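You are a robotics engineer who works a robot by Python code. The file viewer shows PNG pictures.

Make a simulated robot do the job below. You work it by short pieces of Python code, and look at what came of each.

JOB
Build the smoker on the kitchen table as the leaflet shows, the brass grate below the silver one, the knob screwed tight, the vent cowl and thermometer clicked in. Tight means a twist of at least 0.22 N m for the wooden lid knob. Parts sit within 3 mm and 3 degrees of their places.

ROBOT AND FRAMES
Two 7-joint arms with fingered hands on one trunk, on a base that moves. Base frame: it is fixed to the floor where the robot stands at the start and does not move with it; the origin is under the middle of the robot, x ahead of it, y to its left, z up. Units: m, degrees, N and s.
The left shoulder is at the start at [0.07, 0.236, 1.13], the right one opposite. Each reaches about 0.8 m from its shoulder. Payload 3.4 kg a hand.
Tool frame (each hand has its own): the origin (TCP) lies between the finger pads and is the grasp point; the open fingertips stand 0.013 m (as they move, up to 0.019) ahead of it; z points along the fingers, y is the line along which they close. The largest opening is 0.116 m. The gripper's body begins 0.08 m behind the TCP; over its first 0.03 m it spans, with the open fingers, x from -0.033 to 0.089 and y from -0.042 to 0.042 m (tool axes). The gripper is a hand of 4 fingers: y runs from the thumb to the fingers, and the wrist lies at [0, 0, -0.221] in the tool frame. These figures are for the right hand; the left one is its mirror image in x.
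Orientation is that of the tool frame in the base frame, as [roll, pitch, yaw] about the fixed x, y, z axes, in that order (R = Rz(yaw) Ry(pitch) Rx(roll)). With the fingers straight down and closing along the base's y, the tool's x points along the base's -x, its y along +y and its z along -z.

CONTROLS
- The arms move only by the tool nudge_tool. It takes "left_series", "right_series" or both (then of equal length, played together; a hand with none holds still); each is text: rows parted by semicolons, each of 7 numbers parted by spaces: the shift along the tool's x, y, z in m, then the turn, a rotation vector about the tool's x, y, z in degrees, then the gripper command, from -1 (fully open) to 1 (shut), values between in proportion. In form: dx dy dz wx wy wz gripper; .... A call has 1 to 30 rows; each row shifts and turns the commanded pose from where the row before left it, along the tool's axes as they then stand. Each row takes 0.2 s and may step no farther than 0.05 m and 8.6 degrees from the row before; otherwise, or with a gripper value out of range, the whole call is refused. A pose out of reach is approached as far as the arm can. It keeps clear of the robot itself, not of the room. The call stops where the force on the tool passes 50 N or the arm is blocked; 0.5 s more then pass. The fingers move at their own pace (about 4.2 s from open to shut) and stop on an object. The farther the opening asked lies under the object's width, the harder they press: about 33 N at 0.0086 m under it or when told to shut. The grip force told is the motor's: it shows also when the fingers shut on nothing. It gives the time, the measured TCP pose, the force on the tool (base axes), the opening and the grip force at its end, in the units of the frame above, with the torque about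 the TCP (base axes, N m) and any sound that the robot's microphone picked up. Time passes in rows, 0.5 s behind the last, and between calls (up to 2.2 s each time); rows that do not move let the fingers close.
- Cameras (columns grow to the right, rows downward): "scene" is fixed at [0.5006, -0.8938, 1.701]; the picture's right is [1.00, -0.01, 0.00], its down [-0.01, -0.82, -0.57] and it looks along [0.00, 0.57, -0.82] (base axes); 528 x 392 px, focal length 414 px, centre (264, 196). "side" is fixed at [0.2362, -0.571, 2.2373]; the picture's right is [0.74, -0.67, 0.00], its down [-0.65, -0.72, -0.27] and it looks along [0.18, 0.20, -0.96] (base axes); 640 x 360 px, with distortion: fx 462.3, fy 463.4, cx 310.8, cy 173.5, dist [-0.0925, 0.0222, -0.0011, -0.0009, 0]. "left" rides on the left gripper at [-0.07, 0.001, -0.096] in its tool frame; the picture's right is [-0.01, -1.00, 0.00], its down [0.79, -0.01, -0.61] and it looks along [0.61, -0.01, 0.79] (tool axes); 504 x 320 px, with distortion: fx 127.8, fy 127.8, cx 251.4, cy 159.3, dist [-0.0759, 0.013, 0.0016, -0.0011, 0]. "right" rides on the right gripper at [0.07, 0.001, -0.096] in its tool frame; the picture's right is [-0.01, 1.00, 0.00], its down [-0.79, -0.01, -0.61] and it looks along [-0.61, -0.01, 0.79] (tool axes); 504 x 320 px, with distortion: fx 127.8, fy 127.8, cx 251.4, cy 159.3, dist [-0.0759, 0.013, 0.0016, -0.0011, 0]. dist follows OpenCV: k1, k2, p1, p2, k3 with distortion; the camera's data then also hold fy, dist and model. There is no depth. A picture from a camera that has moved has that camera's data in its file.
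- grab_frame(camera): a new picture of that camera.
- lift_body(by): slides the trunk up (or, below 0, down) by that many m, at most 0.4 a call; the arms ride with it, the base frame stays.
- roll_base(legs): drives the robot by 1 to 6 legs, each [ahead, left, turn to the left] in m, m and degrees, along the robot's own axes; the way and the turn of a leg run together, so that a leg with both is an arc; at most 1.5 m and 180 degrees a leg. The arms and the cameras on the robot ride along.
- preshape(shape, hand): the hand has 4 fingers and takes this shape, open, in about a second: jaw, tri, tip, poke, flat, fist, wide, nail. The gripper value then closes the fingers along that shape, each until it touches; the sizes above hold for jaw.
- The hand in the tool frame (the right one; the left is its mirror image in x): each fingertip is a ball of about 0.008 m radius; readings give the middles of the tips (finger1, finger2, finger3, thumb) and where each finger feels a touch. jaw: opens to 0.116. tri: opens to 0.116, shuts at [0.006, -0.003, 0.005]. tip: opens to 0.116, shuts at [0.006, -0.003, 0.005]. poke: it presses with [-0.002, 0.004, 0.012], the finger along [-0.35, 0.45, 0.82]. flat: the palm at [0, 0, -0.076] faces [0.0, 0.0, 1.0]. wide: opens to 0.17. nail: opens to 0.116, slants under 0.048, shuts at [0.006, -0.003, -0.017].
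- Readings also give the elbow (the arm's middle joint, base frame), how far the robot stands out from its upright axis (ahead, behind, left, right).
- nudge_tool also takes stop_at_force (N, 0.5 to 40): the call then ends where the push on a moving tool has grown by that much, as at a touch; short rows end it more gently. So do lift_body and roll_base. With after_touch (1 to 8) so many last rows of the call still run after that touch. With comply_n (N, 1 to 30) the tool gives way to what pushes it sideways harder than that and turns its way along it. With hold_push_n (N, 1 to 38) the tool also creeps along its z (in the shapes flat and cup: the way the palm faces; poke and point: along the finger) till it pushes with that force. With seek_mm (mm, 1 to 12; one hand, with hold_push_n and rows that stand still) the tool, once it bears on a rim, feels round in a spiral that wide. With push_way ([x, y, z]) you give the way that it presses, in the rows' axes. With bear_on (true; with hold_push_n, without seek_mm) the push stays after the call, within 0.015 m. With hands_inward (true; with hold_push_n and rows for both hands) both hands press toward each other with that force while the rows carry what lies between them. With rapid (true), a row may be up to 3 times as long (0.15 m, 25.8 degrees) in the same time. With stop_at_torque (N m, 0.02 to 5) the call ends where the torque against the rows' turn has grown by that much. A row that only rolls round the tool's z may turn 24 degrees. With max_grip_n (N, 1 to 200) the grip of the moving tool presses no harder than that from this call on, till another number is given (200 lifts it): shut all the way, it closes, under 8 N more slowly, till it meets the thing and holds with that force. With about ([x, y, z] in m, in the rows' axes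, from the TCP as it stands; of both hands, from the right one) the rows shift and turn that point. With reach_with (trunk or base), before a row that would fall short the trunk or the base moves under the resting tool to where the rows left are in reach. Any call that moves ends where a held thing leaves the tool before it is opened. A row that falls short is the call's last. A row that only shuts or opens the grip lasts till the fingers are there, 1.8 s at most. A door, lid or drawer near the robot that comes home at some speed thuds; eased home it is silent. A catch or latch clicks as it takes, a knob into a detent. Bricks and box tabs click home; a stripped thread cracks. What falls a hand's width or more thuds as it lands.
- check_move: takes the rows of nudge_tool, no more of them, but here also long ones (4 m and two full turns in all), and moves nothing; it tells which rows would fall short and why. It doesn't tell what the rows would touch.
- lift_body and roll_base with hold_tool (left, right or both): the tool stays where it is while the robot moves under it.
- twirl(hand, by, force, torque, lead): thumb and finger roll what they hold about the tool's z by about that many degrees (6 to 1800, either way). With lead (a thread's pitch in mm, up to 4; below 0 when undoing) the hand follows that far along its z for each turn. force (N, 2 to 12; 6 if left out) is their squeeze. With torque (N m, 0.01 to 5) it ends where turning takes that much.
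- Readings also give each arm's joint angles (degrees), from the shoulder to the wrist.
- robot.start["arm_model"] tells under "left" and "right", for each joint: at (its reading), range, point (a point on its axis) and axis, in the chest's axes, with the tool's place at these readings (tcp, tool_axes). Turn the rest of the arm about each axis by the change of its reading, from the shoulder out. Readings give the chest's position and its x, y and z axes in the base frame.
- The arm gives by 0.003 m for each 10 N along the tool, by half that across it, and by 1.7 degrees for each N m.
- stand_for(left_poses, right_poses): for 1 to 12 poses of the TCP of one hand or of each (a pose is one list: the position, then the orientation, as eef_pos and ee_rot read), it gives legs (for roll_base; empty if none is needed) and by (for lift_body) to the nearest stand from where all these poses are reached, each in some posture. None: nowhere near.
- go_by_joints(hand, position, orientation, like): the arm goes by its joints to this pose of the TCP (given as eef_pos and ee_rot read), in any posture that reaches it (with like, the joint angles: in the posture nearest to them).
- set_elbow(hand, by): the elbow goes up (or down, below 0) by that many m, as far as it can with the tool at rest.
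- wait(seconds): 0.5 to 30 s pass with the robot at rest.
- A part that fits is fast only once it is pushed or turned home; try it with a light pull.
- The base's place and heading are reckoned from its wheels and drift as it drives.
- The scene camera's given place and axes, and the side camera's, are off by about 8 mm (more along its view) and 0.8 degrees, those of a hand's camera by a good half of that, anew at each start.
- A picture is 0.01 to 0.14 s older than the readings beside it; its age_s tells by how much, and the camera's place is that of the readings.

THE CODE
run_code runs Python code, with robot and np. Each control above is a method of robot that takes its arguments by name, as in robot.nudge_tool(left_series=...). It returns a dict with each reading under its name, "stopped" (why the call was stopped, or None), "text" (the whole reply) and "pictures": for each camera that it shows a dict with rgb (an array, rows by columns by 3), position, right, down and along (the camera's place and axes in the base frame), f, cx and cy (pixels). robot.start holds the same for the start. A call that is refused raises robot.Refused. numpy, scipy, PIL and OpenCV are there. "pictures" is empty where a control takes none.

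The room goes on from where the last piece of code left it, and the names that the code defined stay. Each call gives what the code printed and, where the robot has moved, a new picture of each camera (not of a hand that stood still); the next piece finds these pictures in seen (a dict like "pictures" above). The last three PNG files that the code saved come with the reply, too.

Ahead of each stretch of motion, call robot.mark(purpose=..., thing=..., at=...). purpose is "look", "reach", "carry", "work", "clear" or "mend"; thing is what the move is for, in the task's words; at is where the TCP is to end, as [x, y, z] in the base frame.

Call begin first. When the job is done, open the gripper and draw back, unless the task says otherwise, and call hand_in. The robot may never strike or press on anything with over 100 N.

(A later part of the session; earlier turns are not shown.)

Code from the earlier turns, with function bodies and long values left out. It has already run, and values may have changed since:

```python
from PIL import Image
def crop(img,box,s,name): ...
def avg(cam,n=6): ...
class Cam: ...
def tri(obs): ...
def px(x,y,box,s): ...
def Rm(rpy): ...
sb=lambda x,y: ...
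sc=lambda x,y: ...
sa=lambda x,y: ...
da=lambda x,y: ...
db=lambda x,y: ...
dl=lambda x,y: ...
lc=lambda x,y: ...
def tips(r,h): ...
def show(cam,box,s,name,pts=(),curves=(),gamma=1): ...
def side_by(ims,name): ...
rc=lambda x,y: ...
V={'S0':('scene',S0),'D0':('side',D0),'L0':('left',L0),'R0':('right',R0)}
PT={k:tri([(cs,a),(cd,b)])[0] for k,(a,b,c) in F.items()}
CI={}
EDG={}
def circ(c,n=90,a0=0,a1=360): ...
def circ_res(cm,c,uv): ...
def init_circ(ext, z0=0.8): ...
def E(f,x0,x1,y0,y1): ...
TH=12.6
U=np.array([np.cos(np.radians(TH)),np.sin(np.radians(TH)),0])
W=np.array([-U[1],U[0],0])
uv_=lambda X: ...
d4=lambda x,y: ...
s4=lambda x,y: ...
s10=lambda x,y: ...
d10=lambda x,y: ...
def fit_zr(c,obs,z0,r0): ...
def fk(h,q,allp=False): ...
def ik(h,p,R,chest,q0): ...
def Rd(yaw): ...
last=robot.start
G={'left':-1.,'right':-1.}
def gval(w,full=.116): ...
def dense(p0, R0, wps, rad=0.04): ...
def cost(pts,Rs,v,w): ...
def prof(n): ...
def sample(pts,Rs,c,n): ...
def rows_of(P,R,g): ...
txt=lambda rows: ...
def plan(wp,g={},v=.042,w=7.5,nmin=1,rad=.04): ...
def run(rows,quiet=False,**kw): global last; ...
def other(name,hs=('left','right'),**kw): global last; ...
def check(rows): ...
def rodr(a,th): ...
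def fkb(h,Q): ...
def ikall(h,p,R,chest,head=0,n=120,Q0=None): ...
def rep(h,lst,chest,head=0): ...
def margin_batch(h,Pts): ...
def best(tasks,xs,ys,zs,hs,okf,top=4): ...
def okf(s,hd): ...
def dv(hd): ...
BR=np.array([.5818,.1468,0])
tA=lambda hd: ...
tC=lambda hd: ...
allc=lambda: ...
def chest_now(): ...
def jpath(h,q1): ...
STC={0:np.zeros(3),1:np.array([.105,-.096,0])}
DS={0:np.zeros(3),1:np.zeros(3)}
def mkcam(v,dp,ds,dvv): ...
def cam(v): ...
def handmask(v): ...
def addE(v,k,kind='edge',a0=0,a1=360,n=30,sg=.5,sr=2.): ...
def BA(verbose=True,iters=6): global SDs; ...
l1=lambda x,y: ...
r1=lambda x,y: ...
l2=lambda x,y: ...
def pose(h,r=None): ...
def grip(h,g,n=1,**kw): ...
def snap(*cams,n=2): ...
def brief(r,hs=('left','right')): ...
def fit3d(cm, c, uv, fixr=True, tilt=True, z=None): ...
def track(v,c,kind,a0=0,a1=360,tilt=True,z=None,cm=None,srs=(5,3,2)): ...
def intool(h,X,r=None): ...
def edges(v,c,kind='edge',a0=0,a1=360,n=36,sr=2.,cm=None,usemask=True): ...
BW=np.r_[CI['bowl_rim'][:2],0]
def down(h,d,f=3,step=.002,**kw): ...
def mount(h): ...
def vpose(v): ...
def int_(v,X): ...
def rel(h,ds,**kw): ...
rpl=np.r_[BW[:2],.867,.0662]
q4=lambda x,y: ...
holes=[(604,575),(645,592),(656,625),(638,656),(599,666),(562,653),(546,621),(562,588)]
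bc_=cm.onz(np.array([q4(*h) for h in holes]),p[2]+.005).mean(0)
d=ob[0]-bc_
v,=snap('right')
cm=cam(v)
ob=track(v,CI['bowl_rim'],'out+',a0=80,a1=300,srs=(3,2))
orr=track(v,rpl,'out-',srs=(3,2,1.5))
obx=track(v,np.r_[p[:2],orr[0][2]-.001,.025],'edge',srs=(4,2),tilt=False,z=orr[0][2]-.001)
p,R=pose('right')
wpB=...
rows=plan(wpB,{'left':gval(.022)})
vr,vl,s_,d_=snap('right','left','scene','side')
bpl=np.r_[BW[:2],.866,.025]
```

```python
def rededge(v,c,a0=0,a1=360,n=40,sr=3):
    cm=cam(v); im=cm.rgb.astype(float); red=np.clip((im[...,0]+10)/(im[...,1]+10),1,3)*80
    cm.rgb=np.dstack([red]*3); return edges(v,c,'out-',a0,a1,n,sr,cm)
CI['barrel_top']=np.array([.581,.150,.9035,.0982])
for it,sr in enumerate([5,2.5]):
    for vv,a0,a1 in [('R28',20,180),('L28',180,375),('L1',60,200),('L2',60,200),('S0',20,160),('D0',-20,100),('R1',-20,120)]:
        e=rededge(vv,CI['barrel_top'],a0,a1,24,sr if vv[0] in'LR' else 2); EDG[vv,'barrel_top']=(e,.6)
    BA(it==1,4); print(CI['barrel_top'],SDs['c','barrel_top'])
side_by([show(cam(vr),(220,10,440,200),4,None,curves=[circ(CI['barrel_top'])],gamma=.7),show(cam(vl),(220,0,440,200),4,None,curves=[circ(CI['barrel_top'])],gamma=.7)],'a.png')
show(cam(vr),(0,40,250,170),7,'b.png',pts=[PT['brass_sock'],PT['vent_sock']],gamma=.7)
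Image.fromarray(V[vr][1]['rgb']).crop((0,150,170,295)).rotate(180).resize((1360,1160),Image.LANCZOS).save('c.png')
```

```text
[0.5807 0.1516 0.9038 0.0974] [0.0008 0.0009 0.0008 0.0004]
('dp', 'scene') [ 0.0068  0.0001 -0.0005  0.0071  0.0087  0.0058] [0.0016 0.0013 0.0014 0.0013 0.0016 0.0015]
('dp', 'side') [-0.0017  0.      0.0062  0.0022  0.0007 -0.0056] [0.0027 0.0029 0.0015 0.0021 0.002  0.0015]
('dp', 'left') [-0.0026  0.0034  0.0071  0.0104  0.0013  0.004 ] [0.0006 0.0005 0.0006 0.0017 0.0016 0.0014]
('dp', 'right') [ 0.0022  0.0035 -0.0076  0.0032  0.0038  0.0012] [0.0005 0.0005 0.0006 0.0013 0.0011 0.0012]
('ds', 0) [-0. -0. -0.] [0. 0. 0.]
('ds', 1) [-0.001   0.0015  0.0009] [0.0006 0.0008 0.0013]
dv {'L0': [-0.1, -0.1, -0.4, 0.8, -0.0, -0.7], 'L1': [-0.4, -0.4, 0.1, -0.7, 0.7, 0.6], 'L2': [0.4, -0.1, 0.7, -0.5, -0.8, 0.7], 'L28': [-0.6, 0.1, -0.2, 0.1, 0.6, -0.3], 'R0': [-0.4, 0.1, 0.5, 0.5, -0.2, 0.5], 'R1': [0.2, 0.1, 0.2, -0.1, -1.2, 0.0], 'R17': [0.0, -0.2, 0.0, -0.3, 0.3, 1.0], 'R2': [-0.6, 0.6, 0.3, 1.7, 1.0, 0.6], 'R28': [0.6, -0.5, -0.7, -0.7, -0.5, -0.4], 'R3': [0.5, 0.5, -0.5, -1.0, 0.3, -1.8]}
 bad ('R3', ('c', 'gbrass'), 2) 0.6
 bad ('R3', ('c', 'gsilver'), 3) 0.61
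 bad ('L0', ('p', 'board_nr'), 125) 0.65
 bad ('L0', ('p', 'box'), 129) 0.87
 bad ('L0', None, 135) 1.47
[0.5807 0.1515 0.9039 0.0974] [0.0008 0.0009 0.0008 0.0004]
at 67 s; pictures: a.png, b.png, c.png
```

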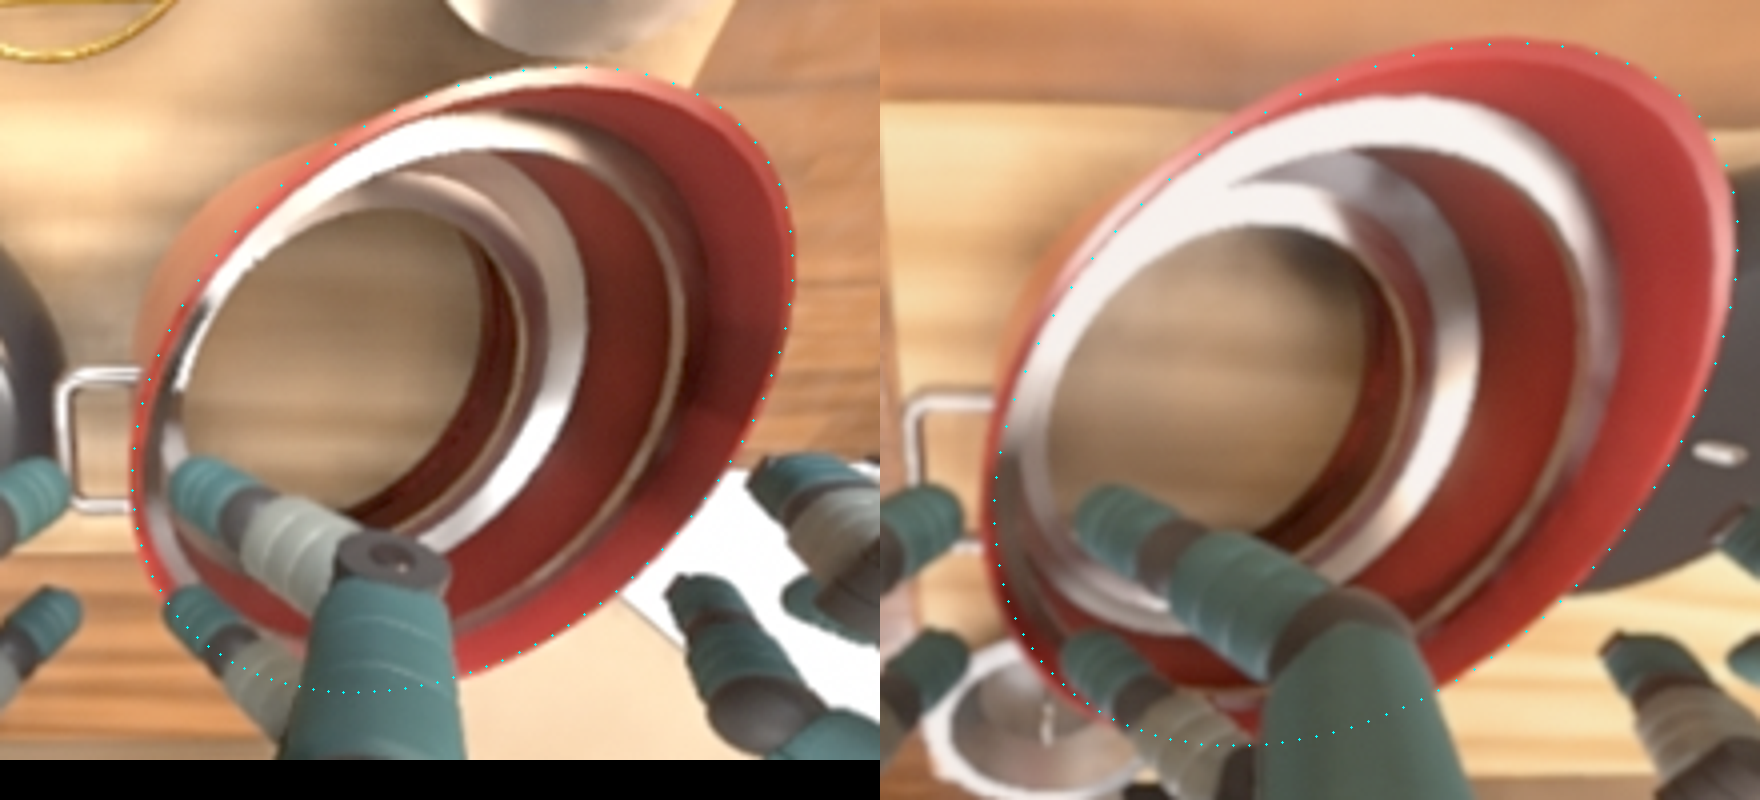

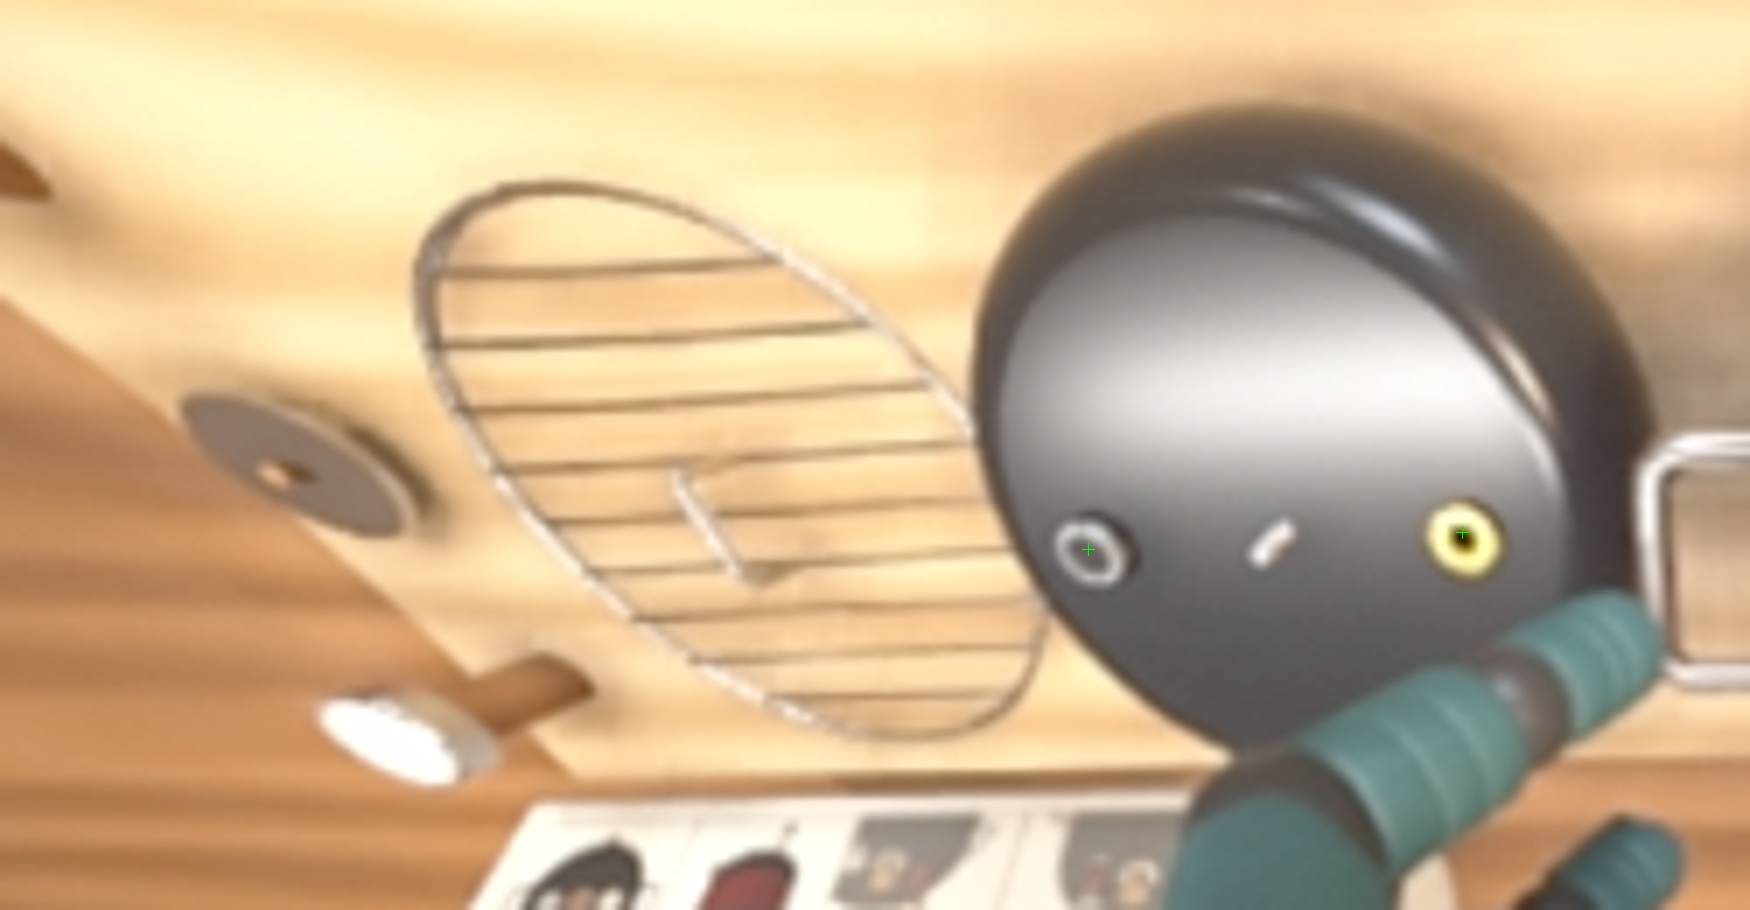

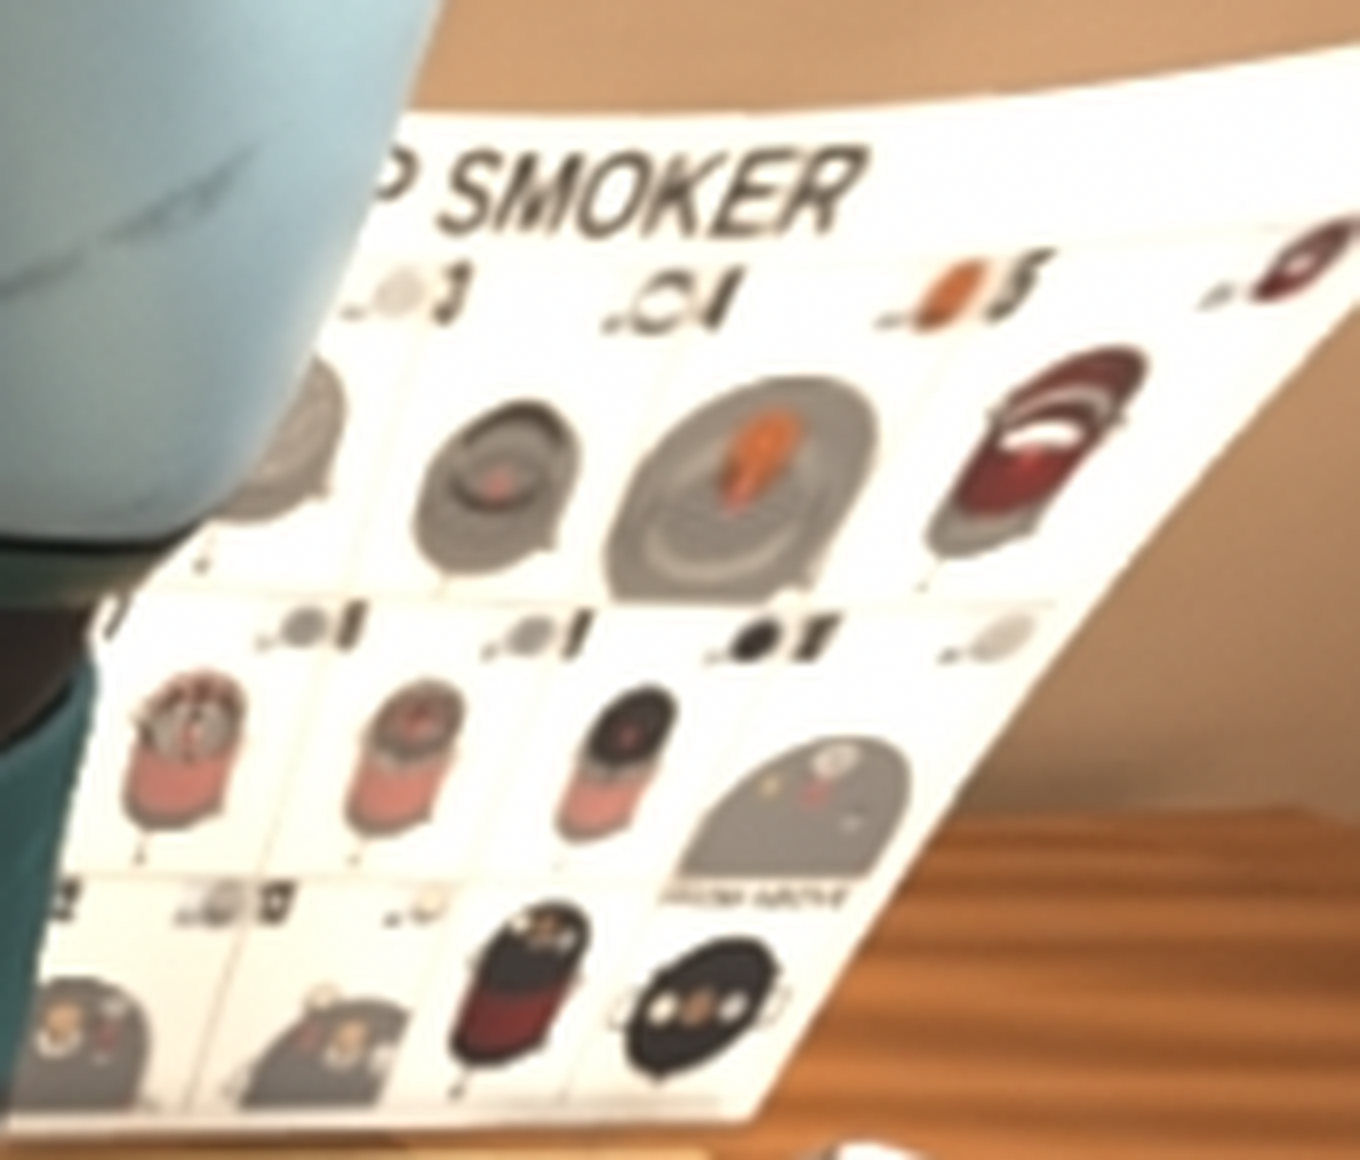

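```python
BR=np.array([.5806,.1520,0])
r=run(plan({'right':[(BR-W*.0950+[0,0,.9015],Rd(TH))],'left':[(BR+W*.0946+[0,0,.901],Rd(TH))]},{'left':gval(.016),'right':gval(.016,.17)},v=.015))
assert not r['stopped']
vr,vl=snap('right','left')
side_by([show(cam(vr),(180,60,340,200),5,None,curves=[circ(CI['barrel_top'])],gamma=.7),show(cam(vl),(180,60,340,200),5,None,curves=[circ(CI['barrel_top'])],gamma=.7)],'a.png')
```

```text
t 68.3 stopped: None {}
  right world [0.6003 0.0601 0.9001] {'ee_rot': [-180.0, -0.1, -167.5], 'ft_force': [-0.5, 0.2, 0.5], 'ft_torque': [-0.02, 0.01, -0.01], 'grip_width': 0.0142, 'finger_force': 0.1, 'fingertips': [[0.0183, 0.0164, 0.0051], [-0.0185, 0.0161, 0.0046], [-0.0196, -0.0161, 0.0052], [0.0176, -0.0159, 0.0049]], 'joint angles': [60.8, -4.8, -65.7, 54.7, -128.8, 92.2, 142.4], "joints allow a turn about the tool's z of": [30.0, -320.0]}
  left world [0.5611 0.2446 0.902 ] {'ee_rot': [-179.8, 0.2, -167.9], 'ft_force': [-0.2, -0.2, -0.3], 'ft_torque': [0.03, 0.02, 0.01], 'grip_width': 0.0152, 'finger_force': 0.0, 'fingertips': [[-0.0193, 0.0164, 0.0052], [0.0192, 0.0154, 0.0047], [0.0184, -0.0157, 0.0055], [-0.0195, -0.0153, 0.0043]], 'joint angles': [80.8, 44.1, -99.0, 85.5, -95.8, 73.8, -47.8], "joints allow a turn about the tool's z of": [120.0, -220.0]}
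['R29', 'L29']
at 68 s; pictures: scene, right, left, side, a.png
```

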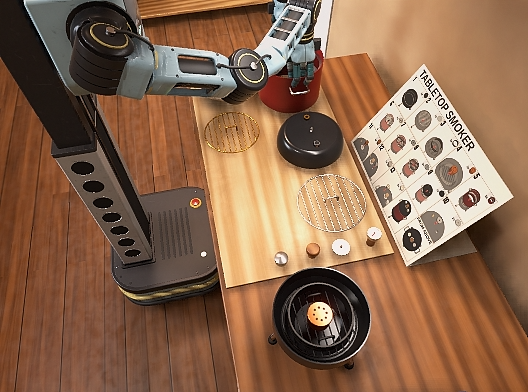

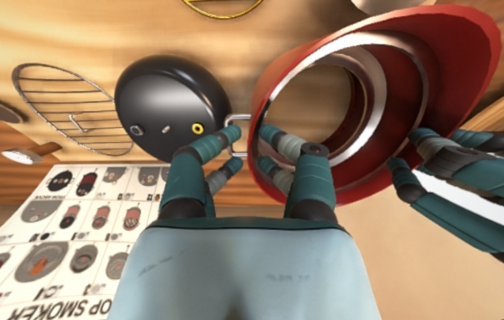

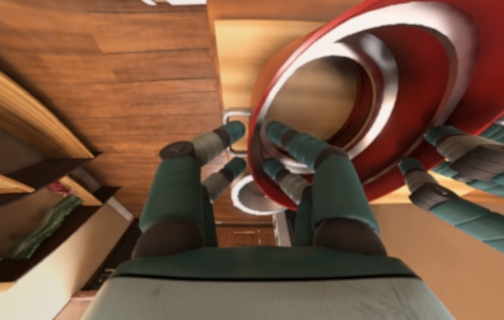

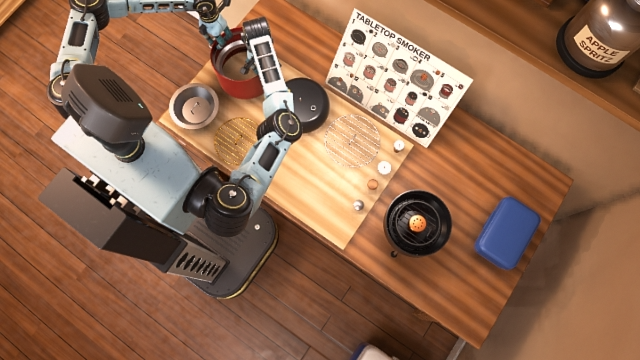

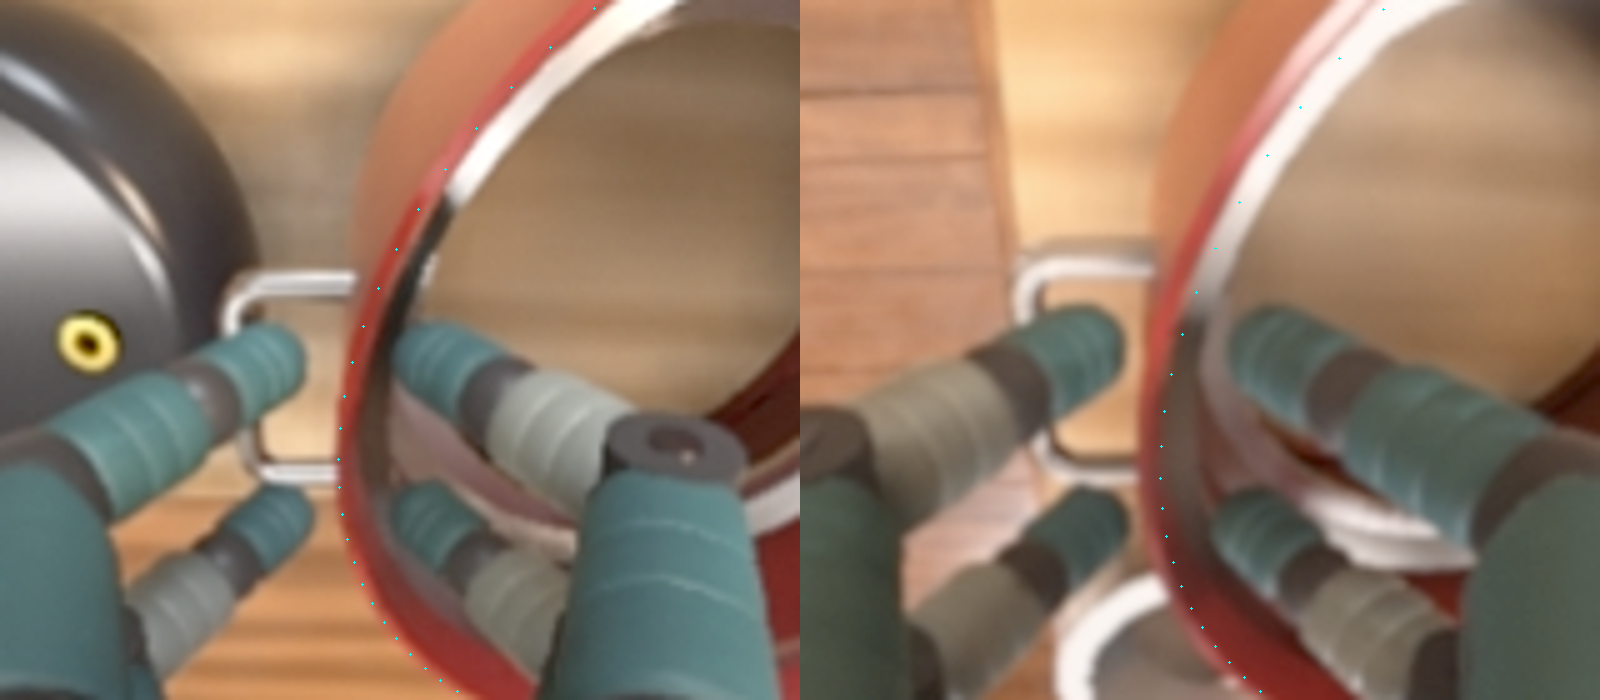

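```python
z6=np.zeros(6)
r=run({'left':[np.r_[0,.0026,0,0,0,0,G['left']],np.r_[z6,1],np.r_[z6,1]],'right':[np.r_[z6,G['right']],np.r_[z6,1],np.r_[z6,1]]},max_grip_n=26)
ch,hd=chest_now()
tC=lambda hd:[('right',BW-dv(hd)+[0,0,1.0]),('left',BW+dv(hd)+[0,0,1.0])]+[('left',p) for p in [[.383,.168,.79],[.42,-.018,.78],BW+[0.018,0,.93],BW+[0.018,0,1.11],[.70,-.275,.78],[.655,-.066,.83]]]
best(tC,np.arange(.1,.36,.01),np.arange(-.62,-.3,.01),[1.25],[12.6],okf,6)
best(tC,np.arange(.1,.36,.01),np.arange(-.62,-.3,.01),[1.18],[12.6],okf,3)
c24=cam('R24'); print('cooler',uv_(c24.onz(q4(353,125),0)),uv_(c24.onz(q4(345,0),0)),uv_(c24.onz(q4(250,50),0.33)),uv_(c24.onz(q4(786,200),0.1)),uv_(c24.onz(q4(810,0),0.1)), uv_(ch))
print(tri([(c24,q4(245,75)),(cam('R1'),r1(305,72)),(cam('R0'),rc(192,25))]))
```

```text
t 70.6 stopped: None {}
  left world [0.5601 0.2484 0.9014] {'ee_rot': [-179.9, 0.2, -167.9], 'ft_force': [0.6, -0.9, 0.2], 'mean force': [-0.12, -0.31, 0.21], 'ft_torque': [0.04, -0.01, 0.05], 'grip_width': 0.0002, 'finger_force': 26.1, 'fingertips': [[-0.0196, 0.0065, 0.0049], [0.0194, 0.0053, 0.0046], [0.0189, -0.006, 0.0038], [-0.0183, -0.0061, 0.0039]], 'touch': [[-0.018, 0.0019, 0.0043], [0.0185, 0.002, 0.0037], [0.0192, -0.0016, 0.0046], [-0.0189, -0.0022, 0.0047]], 'joint angles': [80.9, 44.6, -99.0, 85.7, -95.8, 73.8, -48.0], "joints allow a turn about the tool's z of": [120.0, -220.0]}
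  right world [0.6003 0.0601 0.8986] {'ee_rot': [179.9, -0.1, -167.4], 'ft_force': [-1.4, 1.2, -0.1], 'mean force': [-0.1, 0.05, -0.05], 'ft_torque': [0.02, 0.03, 0.04], 'grip_width': 0.0, 'finger_force': 26.1, 'fingertips': [[0.0191, 0.0067, 0.0038], [-0.0191, 0.0068, 0.0036], [-0.0191, -0.0055, 0.0043], [0.0199, -0.006, 0.0041]], 'touch': [[0.0194, 0.0021, 0.0038], [-0.0194, 0.0017, 0.0036], [-0.0179, -0.001, 0.0037], [0.0178, -0.0006, 0.0035]], 'joint angles': [60.7, -4.6, -65.8, 55.1, -128.8, 92.2, 142.4], "joints allow a turn about the tool's z of": [30.0, -320.0]}
12.6 [ 0.24 -0.56  1.25] [13. 32. 24. 46. 11. 11. 43. 44.]
12.6 [ 0.23 -0.56  1.25] [15. 32. 20. 47. 10. 10. 40. 41.]
12.6 [ 0.25 -0.55  1.25] [10. 31. 30. 43. 10. 10. 46. 48.]
12.6 [ 0.24 -0.55  1.25] [12. 31. 28. 44.  9.  9. 43. 45.]
12.6 [ 0.22 -0.56  1.25] [17. 31. 16. 48.  9.  9. 36. 38.]
12.6 [ 0.23 -0.55  1.25] [14. 30. 26. 45.  8.  8. 40. 42.]
12.6 [ 0.24 -0.56  1.18] [13. 32. 39. 35. 12. 10. 43. 43.]
12.6 [ 0.23 -0.56  1.18] [15. 32. 37. 37. 11.  9. 43. 43.]
12.6 [ 0.25 -0.55  1.18] [10. 31. 42. 32. 10.  9. 43. 44.]
cooler [ 0.089  -0.9056 -0.    ] [-0.0273 -0.8821  0.    ] [ 0.1009 -0.8554  0.33  ] [ 0.193  -0.3314  0.1   ] [ 0.0127 -0.3335  0.1   ] [ 0.0867 -0.1157  1.2506]
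(array([ 0.2795, -0.9016,  0.1757]), array([ 0.9545, -0.1839, -1.0299, -0.1844, -0.1045,  0.5352]))
at 71 s; pictures: scene, right, left, side
```

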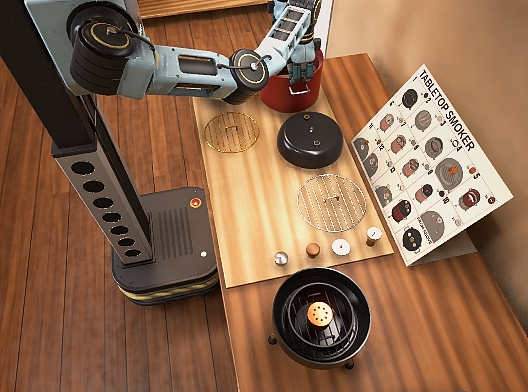

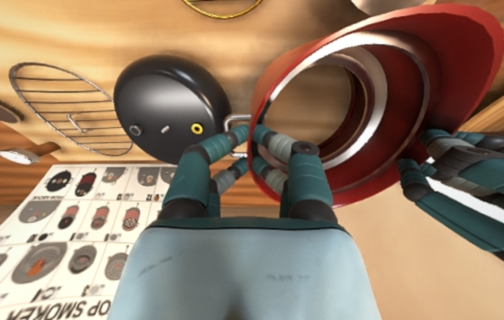

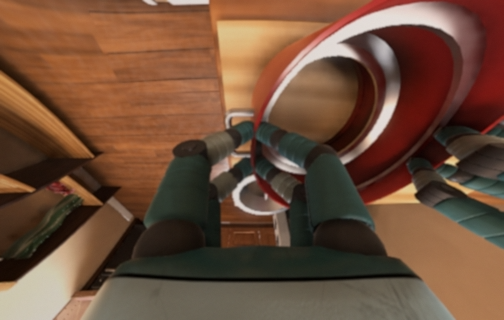

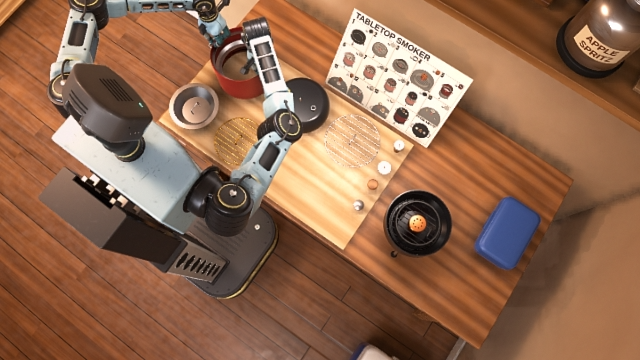

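```python
robot.mark(purpose='carry',thing='red barrel',at=list(BW-W*.095+[0,0,1.01]))
def both(ds,**kw):
    return plan({h:[(pose(h)[0]+np.array(d[:3]),None)+tuple(d[3:]) for d in ds] for h in('left','right')},**kw)
sh=-.15*U-.274*W
rows=both([(0,0,.135,.06),tuple(sh+[0,0,.14])],v=.025); check(rows)
```

```text
20 rows: every row is in reach
left fingertips at the last pose, as now bent (base frame): [[0.493, -0.045, 1.039], [0.456, -0.053, 1.039], [0.459, -0.065, 1.039], [0.495, -0.057, 1.039]]
right fingertips at the last pose, as now bent (base frame): [[0.495, -0.241, 1.035], [0.532, -0.233, 1.035], [0.535, -0.246, 1.035], [0.498, -0.254, 1.035]]
at 71 s; pictures: scene, side
```

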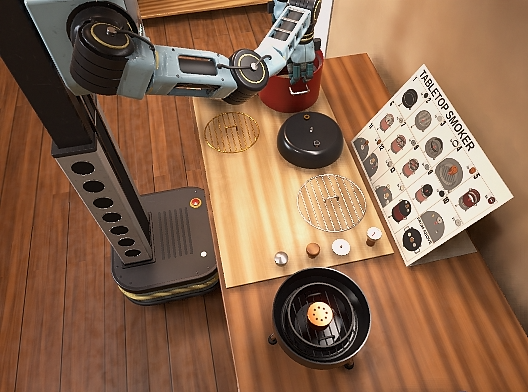

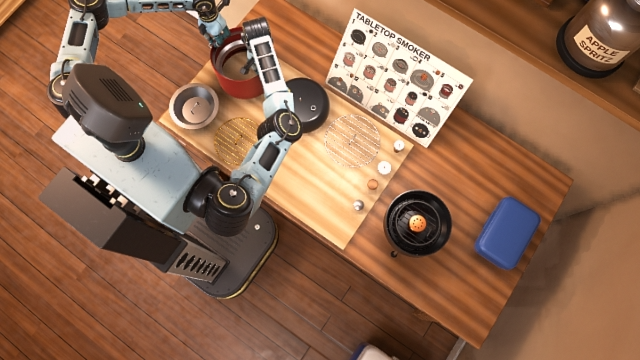

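```python
def both(ds,v=.025,R=None,nmin=1):
    R=Rd(TH) if R is None else R
    D=dense(np.zeros(3),R,[(np.array(d[:3]),None)+tuple(d[3:]) for d in ds]); c=cost(*D,v,7); n=nmin
    while prof(n)[-1]<c[-1]: n+=1
    return {h:rows_of(*sample(*D,c,n),G[h]) for h in('left','right')}
r=run(both([(0,0,.135,.06),tuple(sh+[0,0,.14])]))
vr,vl,s_,d_=snap('right','left','scene','side')
cc=(pose('left')[0]+pose('right')[0])/2
show(cam(s_),(190,20,350,190),6,'a.png',curves=[circ(np.r_[cc+[0,0,.004],.0985]),circ(np.r_[cc+[0,0,-.14],.0985])],gamma=.7)
```

```text
t 75.0 stopped: None {}
  left world [ 0.4724 -0.0552  1.0452] {'ee_rot': [-180.0, 0.3, -167.9], 'ft_force': [1.2, -4.2, -3.8], 'ft_torque': [0.06, 0.02, -0.01], 'grip_width': 0.0002, 'finger_force': 25.7, 'fingertips': [[-0.0196, 0.0065, 0.0049], [0.0194, 0.0053, 0.0046], [0.0188, -0.0073, 0.0038], [-0.019, -0.0059, 0.0034]], 'touch': [[-0.0182, 0.0013, 0.0042], [0.0181, 0.0013, 0.0039], [0.0192, -0.0018, 0.004], [-0.0189, -0.0018, 0.0039]], 'joint angles': [94.6, 11.7, -91.2, 103.1, -86.1, 88.7, 0.9], "joints allow a turn about the tool's z of": [170.0, -170.0]}
  right world [ 0.513  -0.2441  1.0397] {'ee_rot': [179.5, 0.1, -167.3], 'ft_force': [-1.3, 5.4, -1.6], 'ft_torque': [0.09, 0.05, -0.01], 'grip_width': 0.0, 'finger_force': 26.1, 'fingertips': [[0.0191, 0.0067, 0.0038], [-0.0191, 0.0068, 0.0036], [-0.0191, -0.0055, 0.0043], [0.0187, -0.0062, 0.004]], 'touch': [[0.0188, 0.0023, 0.0039], [-0.0188, 0.0014, 0.0049], [-0.0181, -0.0011, 0.0039], [0.019, -0.0005, 0.004]], 'joint angles': [67.7, 68.5, -63.8, 130.8, -92.6, 98.8, 150.3], "joints allow a turn about the tool's z of": [20.0, -320.0]}
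['R30', 'L30', 'S30', 'D30']
at 75 s; pictures: scene, right, left, side, a.png
```

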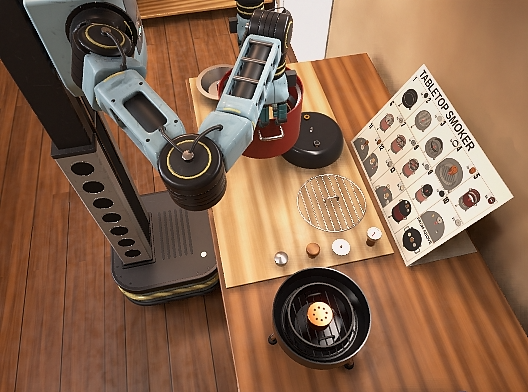

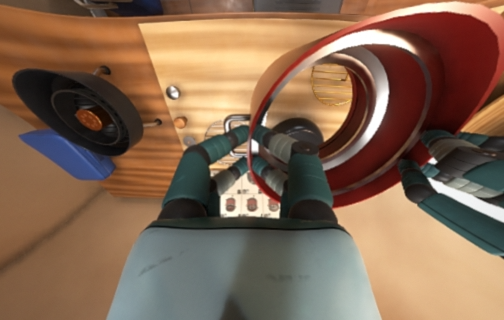

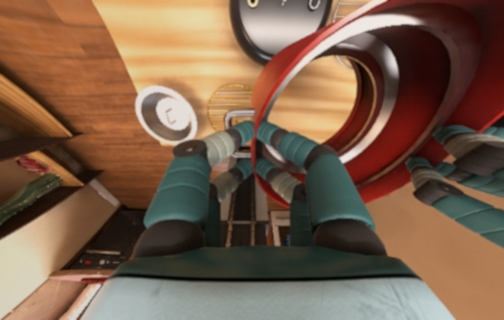

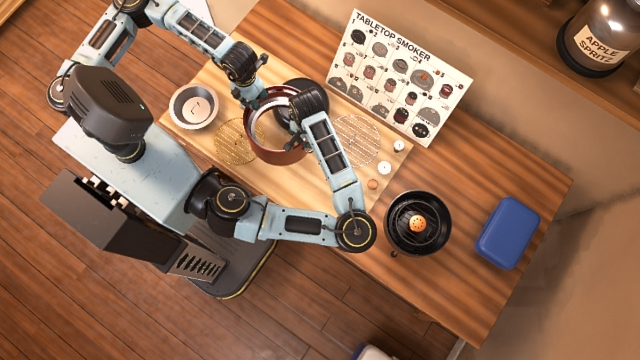

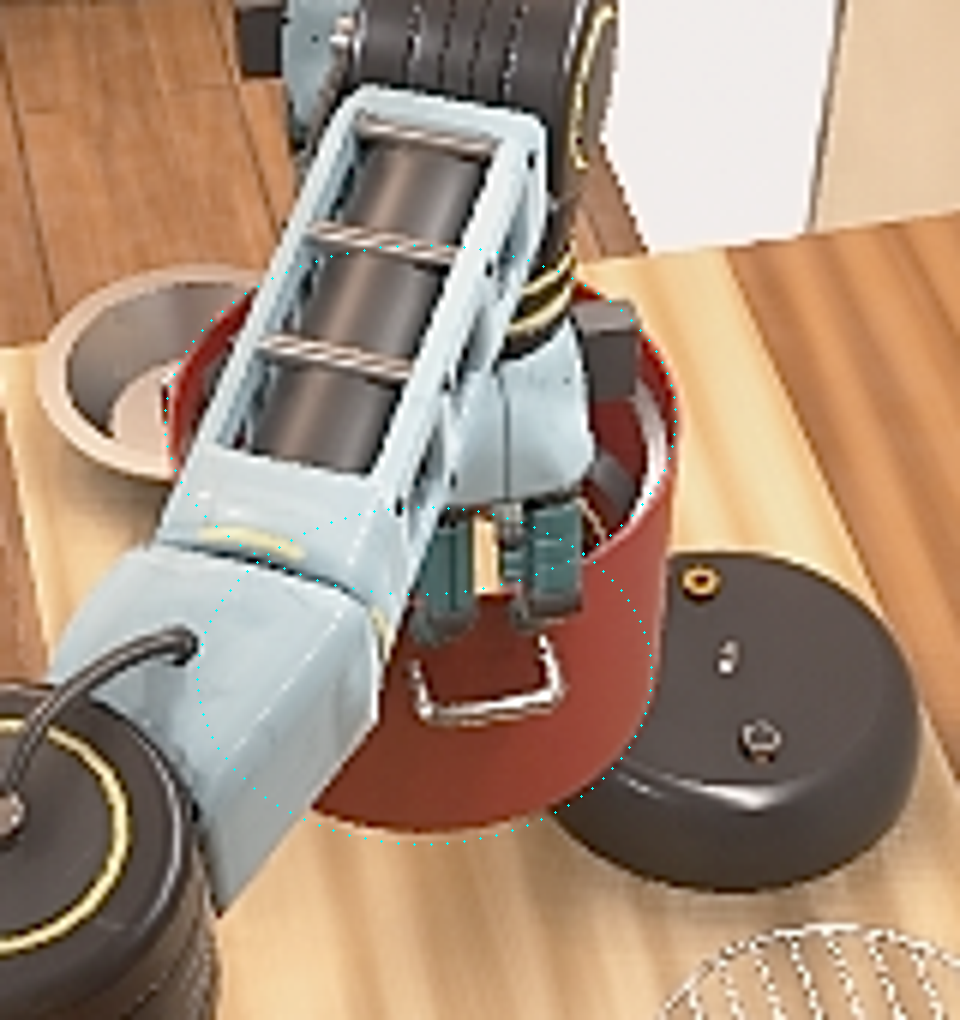

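```python
print(last['stands out'],last['right_elbow'],last['robot x, y, heading'])
print('wall base',[uv_(c24.onz(q4(*p),0)) for p in [(175,313),(100,128)]],[uv_(cam('R1').onz(r1(*p),0)) for p in [(197,205),(160,125)]],[uv_(cam('R0').onz(rc(*p),0)) for p in [(172,205),(105,92)]])
print('table end',uv_(cam('D0').onz([572,180],.755)),uv_(cam('D0').onz([481,348],.755)))
print(uv_(cc),uv_(BW))
```

```text
[0.464, 0.263, 0.31, 0.552] [0.3962, -0.5267, 1.2147] [0.1047, -0.0959, 12.5]
wall base [array([ 0.2985, -1.2662,  0.    ]), array([ 0.0736, -1.2614,  0.    ])] [array([ 0.1949, -1.2683,  0.    ]), array([ 0.0854, -1.2823,  0.    ])] [array([ 0.3787, -1.2756,  0.    ]), array([ 0.1192, -1.2766,  0.    ])]
table end [ 0.924  -1.1121  0.755 ] [ 0.2802 -1.1201  0.755 ]
[ 0.4482 -0.2535  1.0425] [ 0.4681 -0.7397  0.    ]
at 75 s; pictures: none, as the robot has not moved
```

```python
r=other('roll_base',legs=[[0.02,-0.486,0]])
STAND=2; STC[2]=np.r_[last['robot x, y, heading'][:2],0]; DS[2]=DS[1].copy()
print(last['robot x, y, heading'])
vr,vl,s_,d_=snap('right','left','scene','side')
cur=lambda:[circ(CI[k],40) for k in ['bowl_rim','gsilver','gbrass','pan_rim','lid_bot','knob_top','disc_top','therm_top','cowl_c']]+[circ(rpl,40),circ(bpl,20)]
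show(cam(vr),(150,0,504,230),4,'a.png',curves=cur(),gamma=.6)
show(cam(vl),(50,0,404,230),4,'b.png',curves=cur(),gamma=.6)
```

```text
t 78.2 stopped: None {}
  left world [ 0.596  -0.521   1.0454] {'ee_rot': [-179.7, 0.2, -168.1], 'ft_force': [1.1, -2.7, -4.1], 'ft_torque': [0.04, -0.02, 0.02], 'grip_width': 0.0002, 'finger_force': 26.1, 'fingertips': [[-0.0196, 0.0065, 0.0049], [0.0194, 0.0053, 0.0046], [0.0188, -0.0073, 0.0038], [-0.0188, -0.007, 0.0041]], 'touch': [[-0.0183, 0.0006, 0.0039], [0.0172, 0.0011, 0.003], [0.0191, -0.0016, 0.0042], [-0.0184, -0.0012, 0.0042]], 'joint angles': [94.6, 11.8, -91.2, 103.2, -86.1, 88.6, 0.9]}
  right world [ 0.6345 -0.7095  1.0406] {'ee_rot': [179.8, -0.1, -167.8], 'ft_force': [-0.8, 5.0, -3.8], 'ft_torque': [0.06, 0.03, -0.04], 'grip_width': 0.0, 'finger_force': 26.3, 'fingertips': [[0.0191, 0.0067, 0.0038], [-0.0191, 0.0068, 0.0036], [-0.0191, -0.0055, 0.0043], [0.0188, -0.0058, 0.0039]], 'touch': [[0.0196, 0.0013, 0.0035], [-0.0188, 0.0018, 0.0043], [-0.0178, -0.0007, 0.0038], [0.0182, -0.0001, 0.0043]], 'joint angles': [67.8, 68.4, -63.8, 130.8, -92.6, 99.0, 150.4]}
[0.2244, -0.5624, 12.4]
['R31', 'L31', 'S31', 'D31']
at 78 s; pictures: scene, right, left, side, a.png, b.png
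```

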